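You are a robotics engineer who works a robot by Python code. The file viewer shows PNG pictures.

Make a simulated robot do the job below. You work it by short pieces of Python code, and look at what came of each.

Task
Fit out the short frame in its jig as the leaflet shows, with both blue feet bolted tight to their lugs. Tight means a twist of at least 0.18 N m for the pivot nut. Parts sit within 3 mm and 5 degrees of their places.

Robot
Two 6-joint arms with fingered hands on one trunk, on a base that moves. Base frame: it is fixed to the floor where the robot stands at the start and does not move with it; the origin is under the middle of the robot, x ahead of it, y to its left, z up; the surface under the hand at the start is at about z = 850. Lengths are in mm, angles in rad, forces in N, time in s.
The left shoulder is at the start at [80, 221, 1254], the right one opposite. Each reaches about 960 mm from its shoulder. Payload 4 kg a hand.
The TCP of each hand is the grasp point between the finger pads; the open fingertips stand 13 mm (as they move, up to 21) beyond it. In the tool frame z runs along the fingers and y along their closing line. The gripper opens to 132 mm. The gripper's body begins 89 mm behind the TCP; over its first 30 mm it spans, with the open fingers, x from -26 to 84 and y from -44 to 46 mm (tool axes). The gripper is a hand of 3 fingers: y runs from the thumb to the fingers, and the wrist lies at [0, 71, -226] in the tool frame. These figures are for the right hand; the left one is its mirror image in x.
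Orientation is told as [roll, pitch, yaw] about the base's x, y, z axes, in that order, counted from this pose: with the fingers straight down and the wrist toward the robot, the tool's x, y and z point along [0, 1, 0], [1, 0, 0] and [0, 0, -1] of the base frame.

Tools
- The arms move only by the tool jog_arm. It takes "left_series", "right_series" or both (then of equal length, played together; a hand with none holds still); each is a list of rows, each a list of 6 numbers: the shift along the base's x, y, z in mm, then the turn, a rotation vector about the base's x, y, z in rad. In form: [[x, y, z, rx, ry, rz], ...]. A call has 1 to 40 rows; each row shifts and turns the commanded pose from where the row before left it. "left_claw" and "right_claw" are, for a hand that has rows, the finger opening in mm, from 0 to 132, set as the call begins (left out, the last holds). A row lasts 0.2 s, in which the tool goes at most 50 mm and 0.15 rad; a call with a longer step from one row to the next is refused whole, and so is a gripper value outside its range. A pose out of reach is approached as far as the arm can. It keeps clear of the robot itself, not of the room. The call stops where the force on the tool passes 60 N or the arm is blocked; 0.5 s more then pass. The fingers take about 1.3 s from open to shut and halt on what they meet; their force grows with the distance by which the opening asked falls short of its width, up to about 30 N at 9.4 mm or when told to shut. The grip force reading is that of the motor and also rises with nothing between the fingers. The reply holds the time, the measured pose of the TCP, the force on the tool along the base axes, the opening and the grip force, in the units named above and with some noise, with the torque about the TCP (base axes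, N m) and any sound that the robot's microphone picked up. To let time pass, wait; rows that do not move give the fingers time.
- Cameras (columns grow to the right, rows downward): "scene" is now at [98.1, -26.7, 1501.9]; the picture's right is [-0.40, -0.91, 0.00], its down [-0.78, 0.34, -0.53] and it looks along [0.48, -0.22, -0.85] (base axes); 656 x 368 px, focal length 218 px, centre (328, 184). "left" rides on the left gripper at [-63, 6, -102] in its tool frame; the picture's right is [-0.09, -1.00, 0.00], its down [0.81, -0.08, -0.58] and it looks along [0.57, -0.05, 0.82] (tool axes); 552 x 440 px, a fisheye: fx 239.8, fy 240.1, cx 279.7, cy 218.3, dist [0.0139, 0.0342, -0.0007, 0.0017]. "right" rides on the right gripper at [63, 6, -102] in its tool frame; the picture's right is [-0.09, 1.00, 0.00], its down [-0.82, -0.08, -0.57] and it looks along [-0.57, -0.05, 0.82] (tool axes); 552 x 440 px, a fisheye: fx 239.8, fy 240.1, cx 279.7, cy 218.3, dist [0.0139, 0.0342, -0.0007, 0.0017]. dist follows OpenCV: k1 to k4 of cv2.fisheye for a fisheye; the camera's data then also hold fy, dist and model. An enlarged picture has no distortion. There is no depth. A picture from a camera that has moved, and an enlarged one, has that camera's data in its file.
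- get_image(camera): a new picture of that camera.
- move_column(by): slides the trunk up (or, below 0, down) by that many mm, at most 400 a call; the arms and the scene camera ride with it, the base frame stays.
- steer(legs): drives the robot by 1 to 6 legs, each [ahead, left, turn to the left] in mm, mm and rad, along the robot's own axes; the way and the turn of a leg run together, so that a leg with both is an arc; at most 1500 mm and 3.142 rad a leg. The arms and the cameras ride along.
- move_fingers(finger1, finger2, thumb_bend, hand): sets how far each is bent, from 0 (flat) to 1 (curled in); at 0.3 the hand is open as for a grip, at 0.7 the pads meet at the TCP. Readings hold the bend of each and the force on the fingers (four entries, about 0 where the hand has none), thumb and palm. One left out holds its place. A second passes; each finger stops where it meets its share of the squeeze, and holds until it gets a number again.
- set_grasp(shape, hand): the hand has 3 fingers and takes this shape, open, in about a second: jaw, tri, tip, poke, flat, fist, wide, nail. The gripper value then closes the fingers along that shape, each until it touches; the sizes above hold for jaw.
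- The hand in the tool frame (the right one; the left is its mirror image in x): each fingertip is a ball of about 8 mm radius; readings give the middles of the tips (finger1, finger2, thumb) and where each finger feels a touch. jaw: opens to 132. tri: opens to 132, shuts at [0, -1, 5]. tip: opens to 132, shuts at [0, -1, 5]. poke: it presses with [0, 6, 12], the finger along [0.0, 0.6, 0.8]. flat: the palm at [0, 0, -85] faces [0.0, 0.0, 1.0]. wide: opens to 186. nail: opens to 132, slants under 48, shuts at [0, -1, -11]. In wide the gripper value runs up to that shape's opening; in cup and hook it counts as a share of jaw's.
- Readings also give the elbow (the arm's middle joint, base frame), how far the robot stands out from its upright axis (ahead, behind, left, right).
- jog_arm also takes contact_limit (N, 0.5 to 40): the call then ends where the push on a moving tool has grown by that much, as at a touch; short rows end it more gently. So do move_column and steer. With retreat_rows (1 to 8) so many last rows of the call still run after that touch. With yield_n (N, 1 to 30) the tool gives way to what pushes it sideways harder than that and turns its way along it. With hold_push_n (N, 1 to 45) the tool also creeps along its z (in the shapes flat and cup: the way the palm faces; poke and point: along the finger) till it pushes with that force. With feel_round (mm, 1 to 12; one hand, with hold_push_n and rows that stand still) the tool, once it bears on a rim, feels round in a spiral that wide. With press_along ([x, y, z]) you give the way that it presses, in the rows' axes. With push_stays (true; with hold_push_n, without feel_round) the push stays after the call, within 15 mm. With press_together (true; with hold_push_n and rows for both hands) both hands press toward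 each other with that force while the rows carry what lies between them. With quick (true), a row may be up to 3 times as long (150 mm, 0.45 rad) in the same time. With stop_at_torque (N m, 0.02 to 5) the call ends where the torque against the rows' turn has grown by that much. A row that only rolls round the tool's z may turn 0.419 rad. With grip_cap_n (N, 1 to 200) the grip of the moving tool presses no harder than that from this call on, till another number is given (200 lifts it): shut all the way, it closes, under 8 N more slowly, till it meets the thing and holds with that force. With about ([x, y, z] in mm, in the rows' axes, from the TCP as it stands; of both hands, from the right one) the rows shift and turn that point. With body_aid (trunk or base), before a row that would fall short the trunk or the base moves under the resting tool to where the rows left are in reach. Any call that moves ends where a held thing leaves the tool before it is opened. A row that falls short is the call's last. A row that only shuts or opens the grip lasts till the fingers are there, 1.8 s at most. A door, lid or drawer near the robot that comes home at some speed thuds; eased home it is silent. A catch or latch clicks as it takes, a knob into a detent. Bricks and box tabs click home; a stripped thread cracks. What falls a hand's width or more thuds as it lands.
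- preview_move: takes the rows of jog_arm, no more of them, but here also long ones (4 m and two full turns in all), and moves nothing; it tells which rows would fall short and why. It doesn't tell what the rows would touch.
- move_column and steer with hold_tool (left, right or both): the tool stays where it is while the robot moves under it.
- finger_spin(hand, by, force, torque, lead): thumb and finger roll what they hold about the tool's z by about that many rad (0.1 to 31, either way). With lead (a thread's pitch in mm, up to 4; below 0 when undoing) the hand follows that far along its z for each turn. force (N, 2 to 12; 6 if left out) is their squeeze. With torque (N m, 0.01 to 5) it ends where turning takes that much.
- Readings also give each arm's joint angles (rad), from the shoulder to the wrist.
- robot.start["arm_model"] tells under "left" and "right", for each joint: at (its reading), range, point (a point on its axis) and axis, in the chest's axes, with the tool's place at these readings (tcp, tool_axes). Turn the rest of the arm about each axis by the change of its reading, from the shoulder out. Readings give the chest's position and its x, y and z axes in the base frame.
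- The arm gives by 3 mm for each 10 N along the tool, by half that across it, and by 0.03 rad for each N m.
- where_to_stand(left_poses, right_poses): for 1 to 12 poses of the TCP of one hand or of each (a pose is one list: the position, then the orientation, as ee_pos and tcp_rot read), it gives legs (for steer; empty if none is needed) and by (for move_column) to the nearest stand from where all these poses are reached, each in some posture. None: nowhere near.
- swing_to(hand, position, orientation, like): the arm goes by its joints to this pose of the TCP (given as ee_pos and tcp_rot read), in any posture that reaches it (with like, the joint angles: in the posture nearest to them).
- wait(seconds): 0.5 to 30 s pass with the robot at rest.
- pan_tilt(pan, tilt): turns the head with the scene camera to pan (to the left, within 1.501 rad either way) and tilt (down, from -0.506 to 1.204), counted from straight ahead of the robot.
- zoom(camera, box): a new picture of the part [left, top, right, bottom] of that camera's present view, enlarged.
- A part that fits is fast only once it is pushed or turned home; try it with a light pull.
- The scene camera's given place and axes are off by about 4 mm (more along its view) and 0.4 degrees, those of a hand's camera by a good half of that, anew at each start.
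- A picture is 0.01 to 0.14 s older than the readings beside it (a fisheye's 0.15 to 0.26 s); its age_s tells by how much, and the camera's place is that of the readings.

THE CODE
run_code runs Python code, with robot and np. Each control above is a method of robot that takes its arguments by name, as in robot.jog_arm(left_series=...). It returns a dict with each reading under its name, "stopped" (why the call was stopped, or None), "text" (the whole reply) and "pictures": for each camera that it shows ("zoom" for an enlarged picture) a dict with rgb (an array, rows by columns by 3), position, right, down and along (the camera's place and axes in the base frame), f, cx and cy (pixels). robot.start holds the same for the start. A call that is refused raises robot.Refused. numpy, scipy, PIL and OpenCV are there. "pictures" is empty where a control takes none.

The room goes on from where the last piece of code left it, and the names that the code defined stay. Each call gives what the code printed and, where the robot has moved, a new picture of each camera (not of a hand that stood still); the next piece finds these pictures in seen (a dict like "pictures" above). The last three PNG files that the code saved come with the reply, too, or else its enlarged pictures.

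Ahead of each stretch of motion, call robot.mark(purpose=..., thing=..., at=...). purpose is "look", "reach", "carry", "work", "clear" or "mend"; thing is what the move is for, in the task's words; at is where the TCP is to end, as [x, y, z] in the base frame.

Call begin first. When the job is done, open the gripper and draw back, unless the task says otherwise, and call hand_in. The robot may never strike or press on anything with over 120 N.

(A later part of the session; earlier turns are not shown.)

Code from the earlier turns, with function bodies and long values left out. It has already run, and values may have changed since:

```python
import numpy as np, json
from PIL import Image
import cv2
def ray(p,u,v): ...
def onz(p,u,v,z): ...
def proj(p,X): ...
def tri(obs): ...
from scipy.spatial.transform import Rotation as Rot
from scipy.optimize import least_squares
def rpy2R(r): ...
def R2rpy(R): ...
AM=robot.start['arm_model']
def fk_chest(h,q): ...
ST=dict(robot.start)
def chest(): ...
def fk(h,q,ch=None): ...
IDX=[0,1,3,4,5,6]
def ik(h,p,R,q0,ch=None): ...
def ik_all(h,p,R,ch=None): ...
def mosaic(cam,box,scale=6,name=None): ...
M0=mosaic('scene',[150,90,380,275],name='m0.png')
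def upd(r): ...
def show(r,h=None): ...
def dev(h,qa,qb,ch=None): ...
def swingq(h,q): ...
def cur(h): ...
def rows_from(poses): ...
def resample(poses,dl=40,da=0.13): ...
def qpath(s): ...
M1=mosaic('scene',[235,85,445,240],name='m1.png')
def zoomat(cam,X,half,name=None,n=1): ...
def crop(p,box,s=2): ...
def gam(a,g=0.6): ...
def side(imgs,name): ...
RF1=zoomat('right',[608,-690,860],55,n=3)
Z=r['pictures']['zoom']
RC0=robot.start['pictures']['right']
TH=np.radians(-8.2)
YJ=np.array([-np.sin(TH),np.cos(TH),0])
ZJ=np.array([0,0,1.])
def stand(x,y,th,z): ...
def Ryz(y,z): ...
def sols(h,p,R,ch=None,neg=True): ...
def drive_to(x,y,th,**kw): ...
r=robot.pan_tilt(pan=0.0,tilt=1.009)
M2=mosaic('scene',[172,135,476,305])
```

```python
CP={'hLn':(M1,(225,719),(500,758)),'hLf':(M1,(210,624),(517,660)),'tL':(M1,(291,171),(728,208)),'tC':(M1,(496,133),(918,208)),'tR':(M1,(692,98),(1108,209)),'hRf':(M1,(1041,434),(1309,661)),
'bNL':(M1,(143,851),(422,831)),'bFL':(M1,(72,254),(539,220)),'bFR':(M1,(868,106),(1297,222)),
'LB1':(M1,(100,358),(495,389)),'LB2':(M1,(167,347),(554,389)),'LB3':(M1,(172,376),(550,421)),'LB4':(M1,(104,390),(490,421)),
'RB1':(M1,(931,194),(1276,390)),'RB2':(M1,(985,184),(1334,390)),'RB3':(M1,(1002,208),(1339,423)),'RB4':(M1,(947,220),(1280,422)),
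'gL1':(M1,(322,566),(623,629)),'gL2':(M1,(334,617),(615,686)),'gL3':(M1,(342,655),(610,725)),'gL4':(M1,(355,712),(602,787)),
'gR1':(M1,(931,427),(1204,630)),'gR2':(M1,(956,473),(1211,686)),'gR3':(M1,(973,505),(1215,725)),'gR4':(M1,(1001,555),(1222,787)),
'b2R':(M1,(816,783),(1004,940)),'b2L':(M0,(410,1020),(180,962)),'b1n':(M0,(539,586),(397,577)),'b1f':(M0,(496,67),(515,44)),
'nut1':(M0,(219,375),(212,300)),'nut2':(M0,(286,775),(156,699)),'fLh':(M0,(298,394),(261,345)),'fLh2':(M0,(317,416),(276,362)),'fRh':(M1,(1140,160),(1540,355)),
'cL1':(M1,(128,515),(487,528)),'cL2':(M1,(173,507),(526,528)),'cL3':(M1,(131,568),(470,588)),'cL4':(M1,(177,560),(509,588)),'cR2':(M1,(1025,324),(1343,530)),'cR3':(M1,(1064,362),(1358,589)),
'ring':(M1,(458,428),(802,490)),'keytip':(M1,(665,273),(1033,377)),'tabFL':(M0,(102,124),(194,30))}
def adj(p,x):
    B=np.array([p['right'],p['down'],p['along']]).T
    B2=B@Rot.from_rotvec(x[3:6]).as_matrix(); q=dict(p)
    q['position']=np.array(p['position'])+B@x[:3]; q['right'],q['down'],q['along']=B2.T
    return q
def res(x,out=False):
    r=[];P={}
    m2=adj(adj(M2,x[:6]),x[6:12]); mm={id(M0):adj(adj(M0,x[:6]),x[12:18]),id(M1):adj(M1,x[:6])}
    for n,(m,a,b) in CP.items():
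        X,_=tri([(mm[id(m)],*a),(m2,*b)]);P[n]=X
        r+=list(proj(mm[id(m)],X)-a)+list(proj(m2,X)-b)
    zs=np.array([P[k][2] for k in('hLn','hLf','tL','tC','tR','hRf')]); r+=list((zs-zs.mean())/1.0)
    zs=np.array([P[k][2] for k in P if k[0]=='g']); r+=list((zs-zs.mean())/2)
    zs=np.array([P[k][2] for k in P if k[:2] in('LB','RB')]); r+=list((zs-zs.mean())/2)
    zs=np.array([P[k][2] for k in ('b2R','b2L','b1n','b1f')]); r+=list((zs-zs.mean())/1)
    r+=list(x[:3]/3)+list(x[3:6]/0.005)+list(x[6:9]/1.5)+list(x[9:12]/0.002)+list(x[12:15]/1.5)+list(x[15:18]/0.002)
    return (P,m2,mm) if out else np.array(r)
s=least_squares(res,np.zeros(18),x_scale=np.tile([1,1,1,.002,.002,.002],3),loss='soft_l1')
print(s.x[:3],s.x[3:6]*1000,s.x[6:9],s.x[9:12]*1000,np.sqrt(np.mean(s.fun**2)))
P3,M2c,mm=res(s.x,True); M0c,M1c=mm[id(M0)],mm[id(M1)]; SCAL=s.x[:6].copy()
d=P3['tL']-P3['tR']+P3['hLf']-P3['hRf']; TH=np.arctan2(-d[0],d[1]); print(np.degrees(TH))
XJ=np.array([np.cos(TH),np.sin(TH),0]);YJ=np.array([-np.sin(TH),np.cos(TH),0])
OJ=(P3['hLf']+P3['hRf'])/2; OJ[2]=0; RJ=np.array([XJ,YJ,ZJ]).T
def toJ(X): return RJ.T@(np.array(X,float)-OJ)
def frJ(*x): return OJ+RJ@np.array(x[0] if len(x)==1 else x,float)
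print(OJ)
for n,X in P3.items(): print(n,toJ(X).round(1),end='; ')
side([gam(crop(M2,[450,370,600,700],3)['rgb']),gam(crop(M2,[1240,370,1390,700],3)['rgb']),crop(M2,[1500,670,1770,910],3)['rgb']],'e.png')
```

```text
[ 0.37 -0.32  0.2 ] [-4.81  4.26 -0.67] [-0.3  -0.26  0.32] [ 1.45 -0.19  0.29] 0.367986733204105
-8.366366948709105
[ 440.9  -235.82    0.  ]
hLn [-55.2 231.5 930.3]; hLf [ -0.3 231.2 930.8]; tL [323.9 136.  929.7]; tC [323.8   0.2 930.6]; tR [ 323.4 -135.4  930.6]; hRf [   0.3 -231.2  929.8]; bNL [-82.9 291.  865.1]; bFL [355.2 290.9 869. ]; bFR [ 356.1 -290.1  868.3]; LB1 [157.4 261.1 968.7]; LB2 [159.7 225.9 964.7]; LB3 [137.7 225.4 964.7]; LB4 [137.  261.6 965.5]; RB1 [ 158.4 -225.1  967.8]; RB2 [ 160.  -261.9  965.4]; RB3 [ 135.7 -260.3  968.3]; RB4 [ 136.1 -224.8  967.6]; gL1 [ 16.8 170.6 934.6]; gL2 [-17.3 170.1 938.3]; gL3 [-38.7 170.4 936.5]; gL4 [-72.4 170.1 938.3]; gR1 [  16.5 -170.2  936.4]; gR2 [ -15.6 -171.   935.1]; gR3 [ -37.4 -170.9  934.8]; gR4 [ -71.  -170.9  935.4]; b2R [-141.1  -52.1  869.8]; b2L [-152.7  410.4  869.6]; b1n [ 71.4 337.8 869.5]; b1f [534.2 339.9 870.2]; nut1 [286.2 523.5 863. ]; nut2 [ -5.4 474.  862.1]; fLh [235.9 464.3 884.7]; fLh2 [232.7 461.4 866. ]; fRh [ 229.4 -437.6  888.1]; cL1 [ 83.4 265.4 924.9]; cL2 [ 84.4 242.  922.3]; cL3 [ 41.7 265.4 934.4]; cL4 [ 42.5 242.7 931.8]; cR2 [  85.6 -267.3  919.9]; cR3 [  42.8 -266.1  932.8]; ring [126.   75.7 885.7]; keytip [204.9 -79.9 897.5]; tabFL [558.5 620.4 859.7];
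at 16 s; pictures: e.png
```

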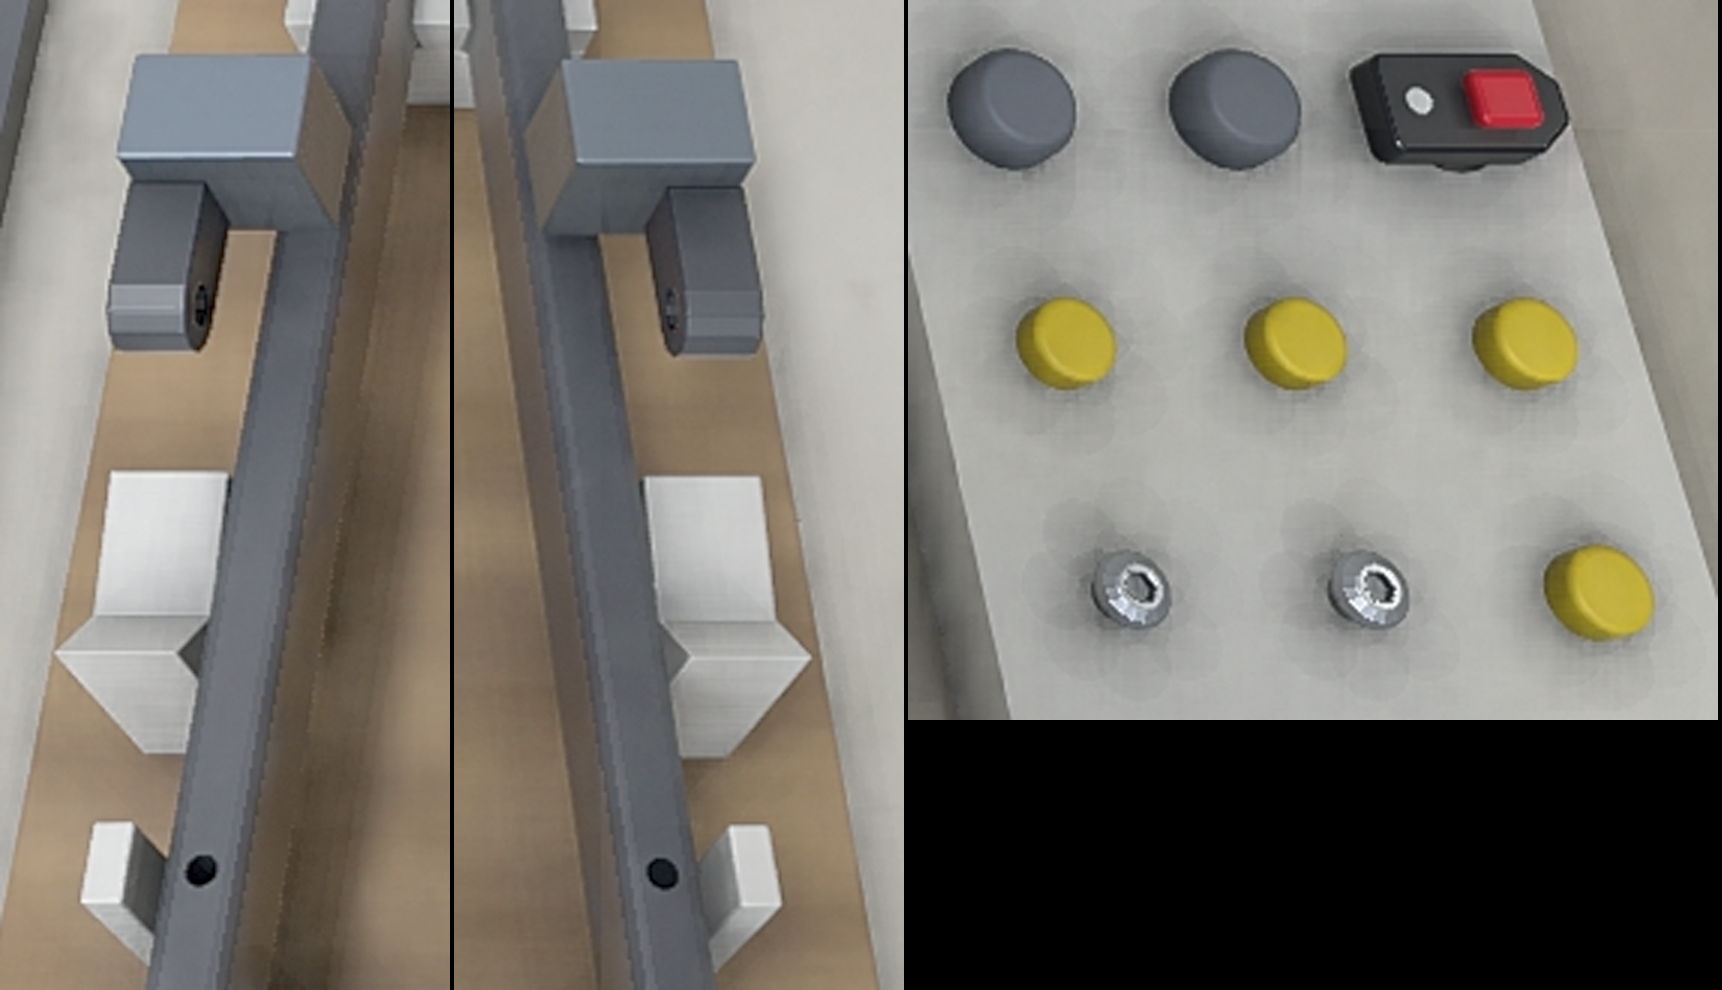

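```python
def footframe(p,pts,z):
    Q={k:onz(p,*v,z) for k,v in pts.items()}
    o=Q['hole']; e=Q['longTop']-Q['shortTop']; e/=np.linalg.norm(e)   # v axis
    u=np.cross(ZJ,e); 
    if u@(Q['toe']-o)<0: u=-u
    return o,u,e,{k:(round(float((X-o)@u),1),round(float((X-o)@e),1)) for k,X in Q.items()}
a=crop(M2c,[235,235,345,385],5); b=crop(M2c,[1440,330,1570,470],5)
side([gam(a['rgb'],0.7),gam(b['rgb'],0.7)],'d.png')
print(footframe(RF1,dict(hole=(211,389),toe=(424,17),heel=(427,280),shortTop=(334,360),longTop=(238,275),tip=(188,419)),882))

def curq(h): return np.array(ST[h+'_joint angles'],float)
def smooth(poses,r=25):
    """round the corners of a polyline of poses"""
    if len(poses)<3: return poses
    def lerp(A,B,a): return (A[0]+(B[0]-A[0])*a,Rot.from_rotvec(Rot.from_matrix(B[1]@A[1].T).as_rotvec()*a).as_matrix()@A[1])
    out=[poses[0]]
    for A,B,C_ in zip(poses[:-2],poses[1:-1],poses[2:]):
        a=min(0.45,r/max(np.linalg.norm(B[0]-A[0]),1e-6)); b=min(0.45,r/max(np.linalg.norm(C_[0]-B[0]),1e-6))
        P,Q=lerp(B,A,a),lerp(B,C_,b)
        for t in np.linspace(0,1,6): out.append(lerp(lerp(P,B,t),lerp(B,Q,t),t))
    return out+[poses[-1]]
def jpath(h,A,B,qa=None,like=None,n=40):
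    """poses along a joint-space line from pose A to pose B"""
    qa,ea=ik(h,A[0],A[1],curq(h) if qa is None else qa)
    if like is None:
        c=[q for q in ik_all(h,B[0],B[1]) if q[5]<0]; qb=min(c,key=lambda q:np.abs(q-qa).sum())
    else: qb,eb=ik(h,B[0],B[1],like); assert eb<3e-3,('ik',eb,qb)
    out=[fk(h,qa+(qb-qa)*s)[:2] for s in np.linspace(0,1,n)]
    out[0]=A; out[-1]=B
    return out
def check(h,poses,q=None):
    q=curq(h) if q is None else q; Q=[];E=[]
    for p,R in poses:
        q,e=ik(h,p,R,q);Q.append(q);E.append(e)
    Q=np.array(Q); rg=np.array(AM[h]['range'])
    mg=np.minimum(Q-rg[:,0],rg[:,1]-Q)[:,IDX].min(0)
    print(' %s: %d rows, ik err %.4f, margins %s, end q %s, elbow zmin %.0f'%(h,len(poses)-1,max(E),mg.round(2),Q[-1].round(2),min(fk(h,q)[2][3][2] for q in Q)))
    return max(E)<4e-3
def resample_n(poses,n,dl=45,da=0.14):
    s=[0]
    for (p0,Ra),(p1,Rb) in zip(poses[:-1],poses[1:]):
        s.append(s[-1]+max(np.linalg.norm(p1-p0)/dl,Rot.from_matrix(Rb@Ra.T).magnitude()/da,1e-9))
    k=s[-1]/n*1.000001
    return resample(poses,dl*k,da*k)
def plan(L=None,R=None,dl=42,da=0.135,r=25):
    pl={}
    for h,w in(('left',L),('right',R)):
        if w is None: continue
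        w=[(np.array(p,float),Rm) for p,Rm in w]
        if np.linalg.norm(w[0][0]-cur(h)[0])>1e-6 or len(w)==1: w=[cur(h)]+w
        pl[h]=smooth(w,r) if len(w)<12 else w
    n=max(len(resample(w,dl,da))-1 for w in pl.values())
    return {h:resample_n(w,n,dl,da) for h,w in pl.items()}
def run(pl,lc=None,rc=None,dry=False,chk=True,still=0,**kw):
    rows={h:rows_from(w)+[[0]*6]*still for h,w in pl.items()}
    ok=all([check(h,w) for h,w in pl.items()]) if chk else True
    if dry or not ok:
        if not ok: print('NOT RUN: out of reach in my model')
        try: print(robot.preview_move(**{h+'_series':v[:40] for h,v in rows.items()})['text'].split('\n')[0][:400])
        except robot.Refused as e: print(e)
        return None
    n=len(next(iter(rows.values())))
    for i in range(0,n,40):
        a={h+'_series':v[i:i+40] for h,v in rows.items()}
        if lc is not None and 'left' in rows: a['left_claw']=lc
        if rc is not None and 'right' in rows: a['right_claw']=rc
        r=robot.jog_arm(**a,**kw); upd(r)
        if r['stopped']: break
    show(r,list(pl)[0] if len(pl)==1 else None)
    for h,w in pl.items():
        p,Rm=cur(h); print('  %s J %s  miss(J) %s rot miss %s'%(h,toJ(p).round(1),(RJ.T@(p-w[-1][0])).round(1),(Rot.from_matrix(Rm@w[-1][1].T).as_rotvec()*1000).round()))
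    return r
def go(h,*w,claw=None,dl=42,da=0.135,r=25,**kw):
    pl=plan(**{'L' if h=='left' else 'R':list(w)},dl=dl,da=da,r=r)
    return run(pl,**{'lc' if h=='left' else 'rc':claw},**kw)
```

```text
(array([ 607.84, -707.95,  882.  ]), array([-0.61,  0.79, -0.  ]), array([-0.79, -0.61,  0.  ]), {'hole': (0.0, 0.0), 'toe': (83.3, 8.5), 'heel': (54.2, -30.4), 'shortTop': (26.2, -24.3), 'longTop': (26.2, 11.5), 'tip': (-10.8, 0.5)})
at 16 s; pictures: d.png
```

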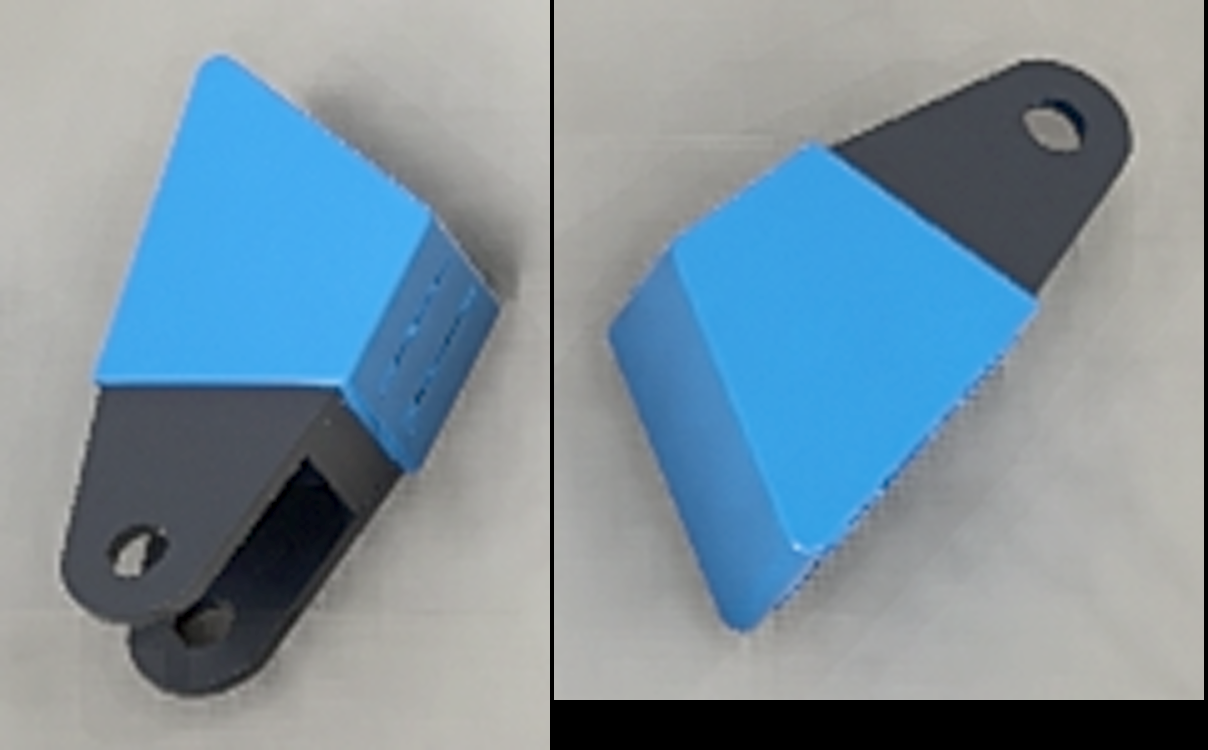

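```python
fL=footframe(a,dict(hole=(137,550),toe=(215,48),heel=(432,210),shortTop=(343,385),longTop=(98,382)),884); print(fL)
fR=footframe(b,dict(hole=(1057-554,125),toe=(800-554,556),heel=(675-554,245),shortTop=(815-554,143),longTop=(1037-554,300)),884); print(fR)
def pickpose(o,u,v,tilt=0.35,depth=10,tipz=12):
    # fingers on the long side, hand leaning toward the hole
    y=v+0.03*u; y/=np.linalg.norm(y); uu=u-(u@y)*y; uu/=np.linalg.norm(uu)
    z=-ZJ*np.cos(tilt)+uu*np.sin(tilt)
    c=o+u*31.0+v*(-7)-ZJ*depth
    return c-z*tipz,Ryz(y,z)
pA,RA=pickpose(*fL[:3]); print(pA,R2rpy(RA),sols('left',pA,RA))
pre=(pA-RA[:,2]*60+[0,0,30],RA)
wl=jpath('left',cur('left'),pre)
Rr=rpy2R([0,-0.15,-1.75]); pr=frJ(130,-330,1060)
print(sols('right',pr,Rr))
wr=jpath('right',cur('right'),(pr,Rr))
print(np.array([toJ(p) for p,_ in wl[::5]]).round().tolist());print(np.array([toJ(p) for p,_ in wr[::4]]).round().tolist())
pl=plan(L=wl,R=wr); run(pl,dry=True)
```

```text
(array([742.62, 189.13, 884.  ]), array([ 0.99, -0.16, -0.  ]), array([0.16, 0.99, 0.  ]), {'hole': (0.0, 0.0), 'toe': (85.5, 12.7), 'heel': (57.5, -26.9), 'shortTop': (27.6, -21.8), 'longTop': (27.6, 13.5)})
(array([ 605.65, -705.41,  884.  ]), array([-0.6,  0.8, -0. ]), array([-0.8, -0.6, -0. ]), {'hole': (0.0, 0.0), 'toe': (84.0, 10.4), 'heel': (54.6, -28.0), 'shortTop': (26.6, -22.9), 'longTop': (26.6, 12.7)})
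[768.1  178.13 885.27] [-0.35 -0.    1.38] [([0.64, 0.45, 0.0, 1.15, 0.75, -1.8, 0.86], [403.0, 100.0, 1124.0])]
[]
Traceback (most recent call last):
  File "code21", line 15, in <module>
    wr=jpath('right',cur('right'),(pr,Rr))
  File "code20", line 27, in jpath
    c=[q for q in ik_all(h,B[0],B[1]) if q[5]<0]; qb=min(c,key=lambda q:np.abs(q-qa).sum())
                                                     ~~~^^^^^^^^^^^^^^^^^^^^^^^^^^^^^^^^^^^
ValueError: min() iterable argument is empty
at 16 s; pictures: none, as the robot has not moved
```

```python
def T(p,R):
    M=np.eye(4);M[:3,:3]=R;M[:3,3]=p;return M
def PR(M): return M[:3,3].copy(),M[:3,:3].copy()
inv=np.linalg.inv
def footT(f):
    o,u,v=f[:3]; return T(o-ZJ*12,np.array([u,v,np.cross(u,v)]).T)
FL0=footT(fL); FR0=footT(fR)
A_in_F=inv(FL0)@T(pA,RA)
def BinF(tilt=0.17,c=(58,2,0),tipz=11,sgn=-1):
    z=np.array([-np.sin(tilt),-np.cos(tilt),0]); return T(np.array(c)-z*tipz,Ryz([0,0,sgn],z))
B_in_F=BinF()
RF_final=np.array([-XJ,ZJ,YJ]).T
def margin(h,M,q0):
    q,e=ik(h,*PR(M),q0); rg=np.array(AM[h]['range'])
    m=np.minimum(q-rg[:,0],rg[:,1]-q)[IDX]; m[2]=min(m[2],q[3]-0.25)
    return (m.min() if e<2e-3 else -e*10),q
out=[]
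for X in(110,170):
  for Y in(60,160,250):
    for Z_ in(1010,):
      for psi in(0,0.3,0.6):
        for phi in(0,0.3,0.6):
          for pit in(0,-0.25):
            Rm=Rot.from_rotvec(ZJ*psi).as_matrix()@Rot.from_rotvec(YJ*pit).as_matrix()@Rot.from_rotvec(XJ*phi).as_matrix()@RF_final
            F=T(frJ(X,Y,Z_),Rm)
            ma,qa=margin('left',F@A_in_F,[0.5,0.3,0,1.1,0.7,-1.8,-2.1]); mb,qb=margin('right',F@B_in_F,[-0.5,0.6,0,0.9,0.6,-1.4,2.0])
            out.append((round(min(ma,mb),2),X,Y,Z_,psi,phi,pit,qa.round(2).tolist(),qb.round(2).tolist()))
out.sort(key=lambda x:-x[0])
for o_ in out[:10]: print(o_)
for o_ in [o for o in out if o[2]>=160 and o[6]==0][:8]: print(o_)
print('place',margin('right',T(frJ(111,252,947),RF_final)@B_in_F,[-0.5,0.6,0,0.9,0.6,-1.4,2.0]))
```

```text
(np.float64(0.35), 170, 160, 1010, 0.6, 0, -0.25, [0.46, -0.09, 0.0, 1.82, 0.81, -1.66, -1.79], [-0.65, 0.15, 0.0, 1.93, 0.68, -1.61, 1.66])
(np.float64(0.33), 170, 60, 1010, 0.3, 0, -0.25, [0.2, 0.01, 0.0, 1.72, 0.82, -1.68, -1.82], [-0.56, -0.03, 0.0, 2.14, 0.57, -1.54, 1.83])
(np.float64(0.29), 110, 60, 1010, 0.3, 0, -0.25, [0.23, -0.15, 0.0, 1.88, 0.82, -1.71, -1.84], [-0.67, -0.15, 0.0, 2.27, 0.51, -1.49, 1.91])
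(np.float64(0.29), 110, 160, 1010, 0.6, 0, -0.25, [0.55, -0.23, 0.0, 1.95, 0.82, -1.72, -1.86], [-0.75, 0.04, 0.0, 2.07, 0.63, -1.58, 1.75])
(np.float64(0.28), 110, 60, 1010, 0.6, 0, -0.25, [0.21, -0.33, 0.0, 2.04, 0.77, -1.46, -1.64], [-0.5, -0.12, 0.0, 2.24, 0.74, -1.72, 1.59])
(np.float64(0.24), 170, 60, 1010, 0.6, 0, -0.25, [0.17, -0.17, 0.0, 1.9, 0.76, -1.45, -1.6], [-0.42, 0.02, 0.0, 2.09, 0.78, -1.77, 1.54])
(np.float64(0.22), 110, 60, 1010, 0.6, 0.3, -0.25, [0.08, -0.31, 0.0, 2.2, 0.46, -1.64, -1.35], [-0.3, -0.09, 0.0, 2.12, 1.11, -1.78, 1.5])
(np.float64(0.22), 170, 160, 1010, 0.6, 0.3, -0.25, [0.36, -0.09, 0.0, 2.0, 0.52, -1.79, -1.58], [-0.49, 0.15, 0.0, 1.84, 1.04, -1.62, 1.55])
(np.float64(0.21), 170, 250, 1010, 0.6, 0, -0.25, [0.66, 0.04, 0.0, 1.68, 0.82, -1.8, -1.94], [-0.8, 0.3, 0.0, 1.73, 0.6, -1.49, 1.74])
(np.float64(0.2), 170, 60, 1010, 0.3, 0.3, -0.25, [0.11, 0.0, 0.0, 1.91, 0.53, -1.8, -1.62], [-0.36, -0.07, 0.0, 2.09, 0.96, -1.51, 1.66])
(np.float64(0.18), 170, 160, 1010, 0.6, 0, 0, [0.46, -0.04, 0.0, 1.74, 0.87, -1.8, -1.63], [-0.64, 0.32, 0.0, 1.8, 0.72, -1.83, 1.85])
(np.float64(0.14), 110, 160, 1010, 0.6, 0, 0, [0.55, -0.18, 0.0, 1.88, 0.87, -1.87, -1.69], [-0.73, 0.21, 0.0, 1.96, 0.69, -1.82, 1.94])
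(np.float64(0.07), 170, 250, 1010, 0.6, 0, 0, [0.66, 0.09, 0.0, 1.6, 0.86, -1.94, -1.78], [-0.78, 0.47, 0.0, 1.57, 0.66, -1.69, 1.89])
(np.float64(0.04), 170, 160, 1010, 0.6, 0.3, 0, [0.38, -0.01, 0.0, 1.89, 0.62, -1.97, -1.46], [-0.5, 0.29, 0.0, 1.74, 1.04, -1.77, 1.8])
(np.float64(0.03), 170, 160, 1010, 0.3, 0, 0, [0.43, 0.14, 0.0, 1.53, 0.84, -1.98, -1.83], [-0.71, 0.29, 0.0, 1.84, 0.57, -1.65, 2.11])
(np.float64(-0.02), 110, 160, 1010, 0.6, 0.3, 0, [0.46, -0.15, 0.0, 2.04, 0.62, -2.01, -1.51], [-0.57, 0.17, 0.0, 1.91, 1.02, -1.74, 1.88])
(np.float64(-0.18), 110, 250, 1010, 0.6, 0, 0, [0.76, -0.04, 0.0, 1.74, 0.85, -2.01, -1.84], [-0.87, 0.36, 0.0, 1.73, 0.63, -1.69, 1.99])
(np.float64(-0.45), 110, 160, 1010, 0.3, 0, 0, [0.49, -0.02, 0.0, 1.71, 0.85, -2.01, -1.87], [-0.81, 0.18, 0.0, 1.99, 0.52, -1.65, 2.2])
place (np.float64(0.47388349449694767), array([-1.01,  0.32,  0.  ,  1.6 ,  0.24, -1.25,  2.53]))
at 16 s; pictures: none, as the robot has not moved
```

```python
FH1=T(frJ(170,160,1010),Rot.from_rotvec(ZJ*0.6).as_matrix()@Rot.from_rotvec(YJ*-0.25).as_matrix()@RF_final)
pB,RB=PR(FH1@B_in_F)
preB=(pB-RB[:,2]*70,RB); print(sols('right',*preB))
midR=(frJ(170,-330,1050),rpy2R([0.45,0,-1.2])); print(midR[1][:,2],sols('right',*midR))
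wr=jpath('right',cur('right'),midR)
print(np.array([toJ(p) for p,_ in wl[::5]]).round().tolist());print(np.array([toJ(p) for p,_ in wr[::4]]).round().tolist())
pl=plan(L=wl,R=wr); run(pl,dry=True)
```

```text
[([-0.65, 0.17, 0.0, 2.12, 0.69, -1.77, 1.8], [253.0, -382.0, 1081.0])]
[ 0.41  0.16 -0.9 ] []
Traceback (most recent call last):
  File "code23", line 6, in <module>
    wr=jpath('right',cur('right'),midR)
  File "code20", line 27, in jpath
    c=[q for q in ik_all(h,B[0],B[1]) if q[5]<0]; qb=min(c,key=lambda q:np.abs(q-qa).sum())
                                                     ~~~^^^^^^^^^^^^^^^^^^^^^^^^^^^^^^^^^^^
ValueError: min() iterable argument is empty
at 16 s; pictures: none, as the robot has not moved
```

```python
qB=np.array(sols('right',*preB)[0][0]); qa=curq('right')
def qp(s):
    e=lambda a,b:np.clip((s-a)/(b-a),0,1)
    return qa+(qB-qa)*np.array([e(0,1),e(0,0.7),0,e(0.35,1),e(0,0.8),e(0,1),e(0,0.8)])
for s in np.linspace(0,1,11):
    p,Rm,pt=fk('right',qp(s)); print(round(s,1),toJ(p).round(),(RJ.T@Rm[:,2]).round(2),(RJ.T@Rm[:,0]).round(2),toJ(pt[5]).round())
print(np.array([toJ(p) for p,_ in wl[::5]]).round().tolist())
```

```text
0.0 [ 253. -729. 1239.] [ 0.48 -0.06 -0.87] [-0.86  0.17 -0.49] [ 157. -646. 1439.]
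0.1 [ 350. -623. 1197.] [ 0.7   0.09 -0.71] [-0.67  0.45 -0.6 ] [ 210. -581. 1383.]
0.2 [ 411. -516. 1157.] [ 0.82  0.16 -0.54] [-0.47  0.74 -0.48] [ 248. -508. 1328.]
0.3 [ 438. -417. 1109.] [ 0.87  0.14 -0.46] [-0.26  0.95 -0.19] [ 270. -429. 1274.]
0.4 [ 435. -324. 1070.] [ 0.88  0.07 -0.47] [-0.02  0.99  0.12] [ 269. -347. 1238.]
0.5 [ 403. -237. 1043.] [ 0.84  0.   -0.55] [0.24 0.89 0.38] [ 249. -269. 1219.]
0.6 [ 342. -154. 1009.] [ 0.71 -0.02 -0.71] [0.52 0.69 0.5 ] [ 216. -200. 1203.]
0.7 [252. -79. 977.] [ 0.48  0.   -0.88] [0.77 0.47 0.42] [ 173. -141. 1191.]
0.8 [ 179.   -1. 1004.] [ 0.25  0.08 -0.97] [0.93 0.27 0.26] [ 144.  -86. 1221.]
0.9 [ 143.   58. 1038.] [ 0.3   0.15 -0.94] [0.85 0.4  0.33] [ 106.  -39. 1250.]
1.0 [  97.  110. 1072.] [ 0.34  0.23 -0.91] [0.76 0.51 0.41] [  60.   -1. 1278.]
[[204.0, 677.0, 1054.0], [225.0, 659.0, 1040.0], [241.0, 639.0, 1027.0], [251.0, 617.0, 1015.0], [257.0, 591.0, 1003.0], [258.0, 561.0, 992.0], [256.0, 528.0, 982.0], [250.0, 490.0, 974.0]]
at 16 s; pictures: none, as the robot has not moved
```

```python
def best_q(h,B,qa=None):
    qa=curq(h) if qa is None else qa
    c=[q for q in ik_all(h,B[0],B[1]) if q[5]<0]
    assert c,'no posture for the goal'
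    return min(c,key=lambda q:np.abs(q-qa).sum())
def ppath(h,B,via=(),A=None,qa=None,qb=None,n=36,w=(1,1,1,1,1,1),r=60):
    """TCP on a rounded polyline; orientation from the joints nearest to the joint-space line"""
    A=A or cur(h); qa,_=ik(h,A[0],A[1],curq(h) if qa is None else qa)
    qb=best_q(h,B,qa) if qb is None else ik(h,B[0],B[1],qb)[0]
    pts=np.array([p for p,_ in smooth([(np.array(p,float),np.eye(3)) for p in[A[0],*via,B[0]]],r)])
    L=np.r_[0,np.cumsum(np.linalg.norm(np.diff(pts,axis=0),axis=1))]; rg=np.array(AM[h]['range'])[IDX]
    out=[A]; x=qa[IDX]
    for s in np.linspace(0,1,n)[1:-1]:
        pt=np.array([np.interp(s*L[-1],L,pts[:,k]) for k in range(3)]); ql=(qa+(qb-qa)*s)[IDX]
        def f(x):
            q=np.zeros(7);q[IDX]=x
            return np.r_[(fk(h,q)[0]-pt)/5,(x-ql)*np.array([0.5,0.5,0.5,1,1,1.5])*w]
        lo=np.minimum(rg[:,0]+0.06,ql-1e-4);hi=np.maximum(rg[:,1]-0.06,ql+1e-4)
        x=least_squares(f,np.clip(x,lo+1e-6,hi-1e-6),bounds=(lo,hi)).x
        q=np.zeros(7);q[IDX]=x; out.append(fk(h,q)[:2])
    return out+[B]
wr_all=ppath('right',preB,via=[frJ(150,-330,1070)])
for p,Rm in wr_all[::4]: print(toJ(p).round(),(RJ.T@Rm[:,2]).round(2),(RJ.T@Rm[:,0]).round(2))
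wl=ppath('left',pre)
pl=plan(L=wl,R=wr_all[:21]); run(pl,dry=True)
```

```text
[ 257. -726. 1237.] [ 0.48 -0.06 -0.87] [-0.86  0.17 -0.48]
[ 233. -636. 1199.] [ 0.74 -0.04 -0.67] [-0.59  0.46 -0.67]
[ 208. -545. 1161.] [ 0.87 -0.05 -0.48] [-0.3   0.73 -0.62]
[ 184. -455. 1123.] [ 0.92 -0.08 -0.39] [-0.08  0.93 -0.37]
[ 160. -365. 1085.] [ 0.91 -0.09 -0.4 ] [ 0.08  1.   -0.04]
[ 142. -267. 1070.] [ 0.88 -0.05 -0.47] [0.18 0.95 0.25]
[ 130. -166. 1071.] [ 0.83  0.05 -0.55] [0.26 0.85 0.46]
[ 118.  -66. 1071.] [ 0.72  0.16 -0.67] [0.38 0.72 0.58]
[ 105.   34. 1071.] [ 0.54  0.23 -0.81] [0.58 0.6  0.55]
 left: 15 rows, ik err 0.0000, margins [1.15 1.5  0.9  2.05 0.   1.95], end q [ 0.66  0.42  0.    1.45  0.82 -2.01  1.05], elbow zmin 1105
 right: 15 rows, ik err 0.0000, margins [1.08 0.83 0.08 2.56 0.22 0.89], end q [ 0.2  -0.32  0.    2.49  0.24 -1.78  0.13], elbow zmin 1067
every row is in reach
at 16 s; pictures: scene
```

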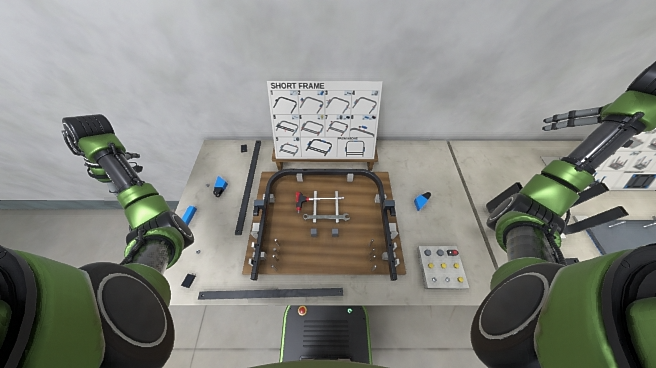

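```python
pre=(pA-RA[:,2]*60,RA)
wr_all=ppath('right',preB,via=[frJ(270,-330,1070)])
wl=ppath('left',pre,via=[pre[0]+np.array([20,60,40])])
pl=plan(L=wl,R=wr_all[:21])
robot.mark(purpose='reach',thing='left blue foot',at=pA.round().tolist())
r=run(pl,lc=70,rc=55)
print(r['left_fingertips'],r['right_fingertips'])
```

```text
left: 15 rows, ik err 0.0000, margins [1.15 1.51 0.98 2.07 0.   2.02], end q [ 0.66  0.41  0.    1.39  0.79 -1.95  0.98], elbow zmin 1111
 right: 15 rows, ik err 0.0000, margins [1.08 1.07 0.31 2.56 0.25 0.89], end q [ 0.13 -0.08  0.    2.25  0.26 -1.76  0.12], elbow zmin 1067
t=20.3 stop=None
 left pos [747.4, 181.5, 942.1] rot [-0.347, 0.004, 1.385] F [-0.3, 0.2, -0.2] T [-0.01, 0.0, -0.03] w 69.4 gf 0.1 q [0.66, 0.4, 0.0, 1.41, 0.79, -1.96, 1.0]
 right pos [639.1, -515.9, 1070.7] rot [0.536, -1.041, -0.72] F [0.7, -0.4, 0.0] T [0.01, 0.02, 0.0] w 53.9 gf 0.0 q [0.14, -0.08, 0.0, 2.26, 0.26, -1.76, 0.12]
  >> left joints allow a turn about the tool's z of: [0.0, -1.92] | right joints allow a turn about the tool's z of: [2.793, -3.142]
  left J [242.5 457.5 942.1]  miss(J) [-0.4 -0.5  0.5] rot miss [-3.  4.  1.]
  right J [ 236.8 -248.3 1070.7]  miss(J) [-1.1  0.8  0.4] rot miss [-1. -2.  1.]
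[[-11.5, 43.4, 5.1], [12.0, 43.2, 4.6], [-0.1, -43.8, 4.4]] [[11.5, 35.4, 5.3], [-11.8, 34.6, 4.3], [0.2, -35.6, 3.9]]
at 20 s; pictures: scene, right, left
```

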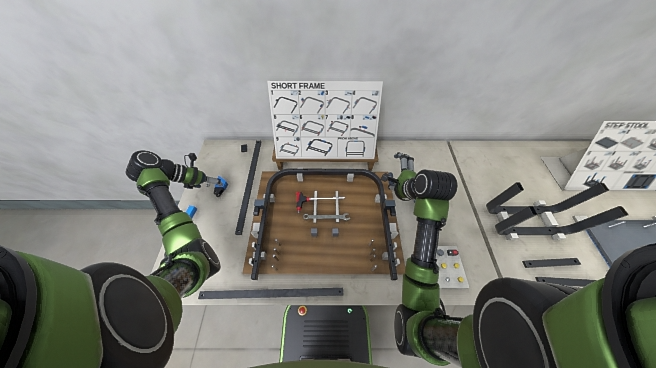

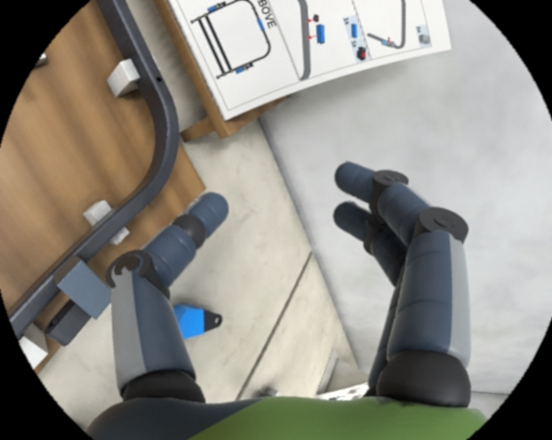

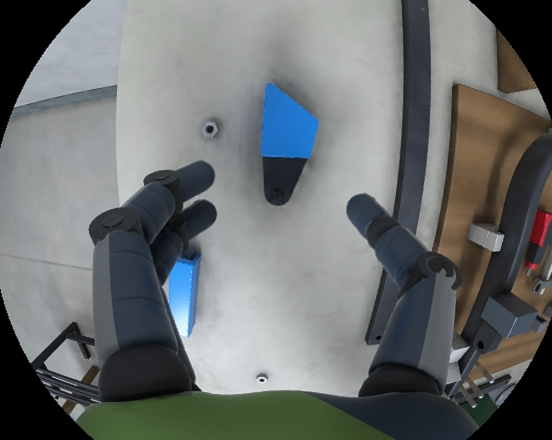

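```python
def look(cam,X,size,out=400,n=2,up=None):
    """virtual pinhole view centred on X, covering 'size' mm at its distance"""
    base=robot.get_image(camera=cam)['pictures'][cam]
    o=np.array(base['position']); d=np.array(X,float)-o; D=np.linalg.norm(d); d/=D
    dn=np.array(base['down']) if up is None else -np.array(up,float)
    dn=dn-d*(dn@d); dn/=np.linalg.norm(dn); rt=np.cross(dn,d)
    f=out*D/size; c=(out-1)/2
    uv=np.array([proj(base,np.array(X)+rt*a*size/2+dn*b*size/2) for a in(-1,0,1) for b in(-1,0,1)])
    H_,W_=base['rgb'].shape[:2]
    box=[max(0,uv[:,0].min()-1),max(0,uv[:,1].min()-1),min(W_,uv[:,0].max()+2),min(H_,uv[:,1].max()+2)]
    gx,gy=np.meshgrid((np.arange(out)-c)/f,(np.arange(out)-c)/f)
    acc=[];metas=[]
    for _ in range(n):
        z=robot.zoom(camera=cam,box=[float(b) for b in box])['pictures']['zoom']; metas.append(z)
    z=metas[0]
    V=gx[...,None]*rt+gy[...,None]*dn+d
    zz=V@np.array(base['along']); mx=(z['cx']-0.5+z['f']*(V@np.array(base['right']))/zz).astype(np.float32); my=(z['cy']-0.5+z['f']*(V@np.array(base['down']))/zz).astype(np.float32)
    img=np.mean([m['rgb'].astype(np.float32) for m in metas],0)
    if z['f']>1.5*f: img=cv2.GaussianBlur(img,(0,0),0.4*z['f']/f)
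    rgb=np.clip(cv2.remap(img,mx,my,cv2.INTER_CUBIC),0,255).astype(np.uint8)
    return dict(rgb=rgb,position=o,right=rt,down=dn,along=d,f=f,cx=c,cy=c,cam=cam,B=np.array([base['right'],base['down'],base['along']]).T,t=ST['time_s'])
# are the camera's data noisy?
for i in range(3):
    p=robot.get_image(camera='left'); q=p['pictures']['left']; print(q['position'],np.round(q['along'],4).tolist(),p.get('left_ee_pos'))
v1=look('left',fL[0]+fL[1]*38,130,600,up=XJ)
v2=look('left',P3['nut1'],30,300,up=XJ)
v3=look('left',frJ(125,250,950),90,600,up=ZJ)
side([gam(v1['rgb'],0.7),v2['rgb'],gam(v3['rgb'],0.6)],'d.png')
v4=look('right',frJ(125,-250,950),90,500,up=ZJ)
v5=look('right',P3['tR'],60,300,up=ZJ)
v6=look('right',frJ(470,-110,1080),260,700,up=ZJ)
side([gam(v4['rgb'],0.6),gam(v5['rgb'],0.6),v6['rgb']],'e.png')
```

```text
[ 771.7  183.5 1058.5] [-0.2673, -0.0053, -0.9636] None
[ 771.7  183.5 1058.5] [-0.2673, -0.0053, -0.9636] None
[ 771.7  183.5 1058.5] [-0.2673, -0.0053, -0.9636] None
at 20 s; pictures: d.png, e.png
```

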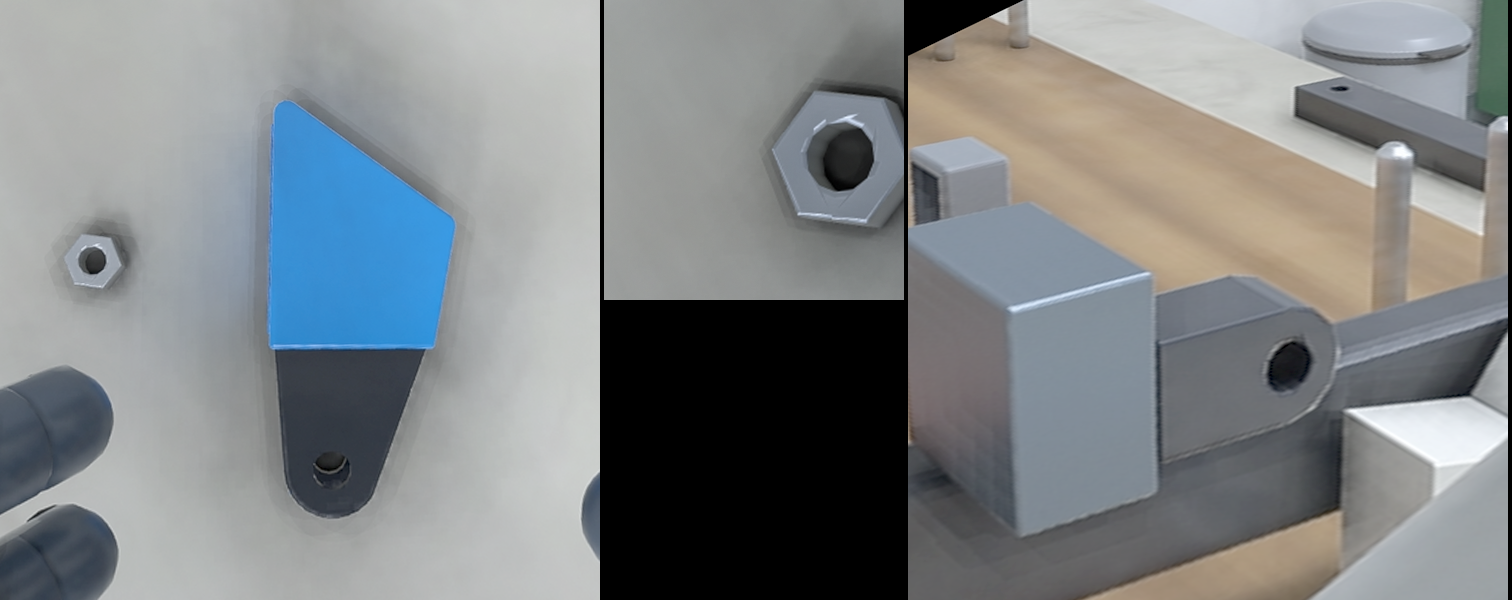

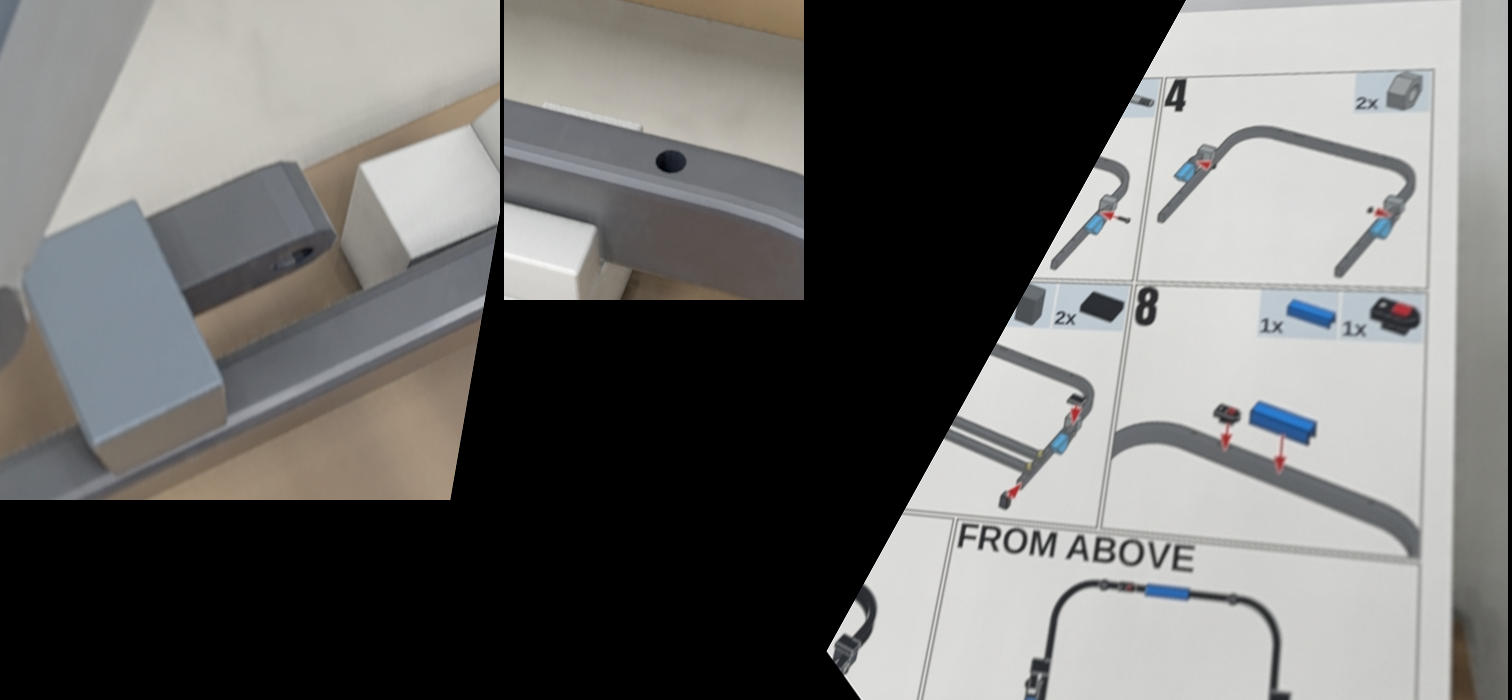

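```python
from PIL import ImageDraw
SHEET={}
def sheet(items,name,size=36,px=240,cols=6,g=0.65):
    """items: (cam,label,X) ; tiles centred on the predicted place"""
    tiles=[];SHEET.clear()
    for i,it in enumerate(items):
        cam,lab,X=it[:3]; sz=it[3] if len(it)>3 else size
        try: v=look(cam,X,sz,px,n=2,up=ZJ if cam!='scene' else None)
        except Exception as e: v=None
        im=Image.fromarray(gam(v['rgb'],g)) if v else Image.new('RGB',(px,px))
        d=ImageDraw.Draw(im); d.text((3,3),'%d %s %s'%(i,cam[0],lab),fill=(255,255,0))
        tiles.append(np.array(im)); SHEET[i]=(v,lab,(i%cols)*px,(i//cols)*px)
    while len(tiles)%cols and len(tiles)>cols: tiles.append(np.zeros((px,px,3),np.uint8))
    Image.fromarray(np.vstack([np.hstack(tiles[i:i+cols]) for i in range(0,len(tiles),cols)])).save(name)
sheet([('left',k,P3[k]) for k in('bFL','b1n','nut2','b1f','hLf','gL2')]+[('right',k,P3[k]) for k in('bFR','fRh','tC')]+[('left',k,P3[k]) for k in('LB1','bNL','gL1')],'d.png')
```

```text
at 20 s; pictures: d.png
```

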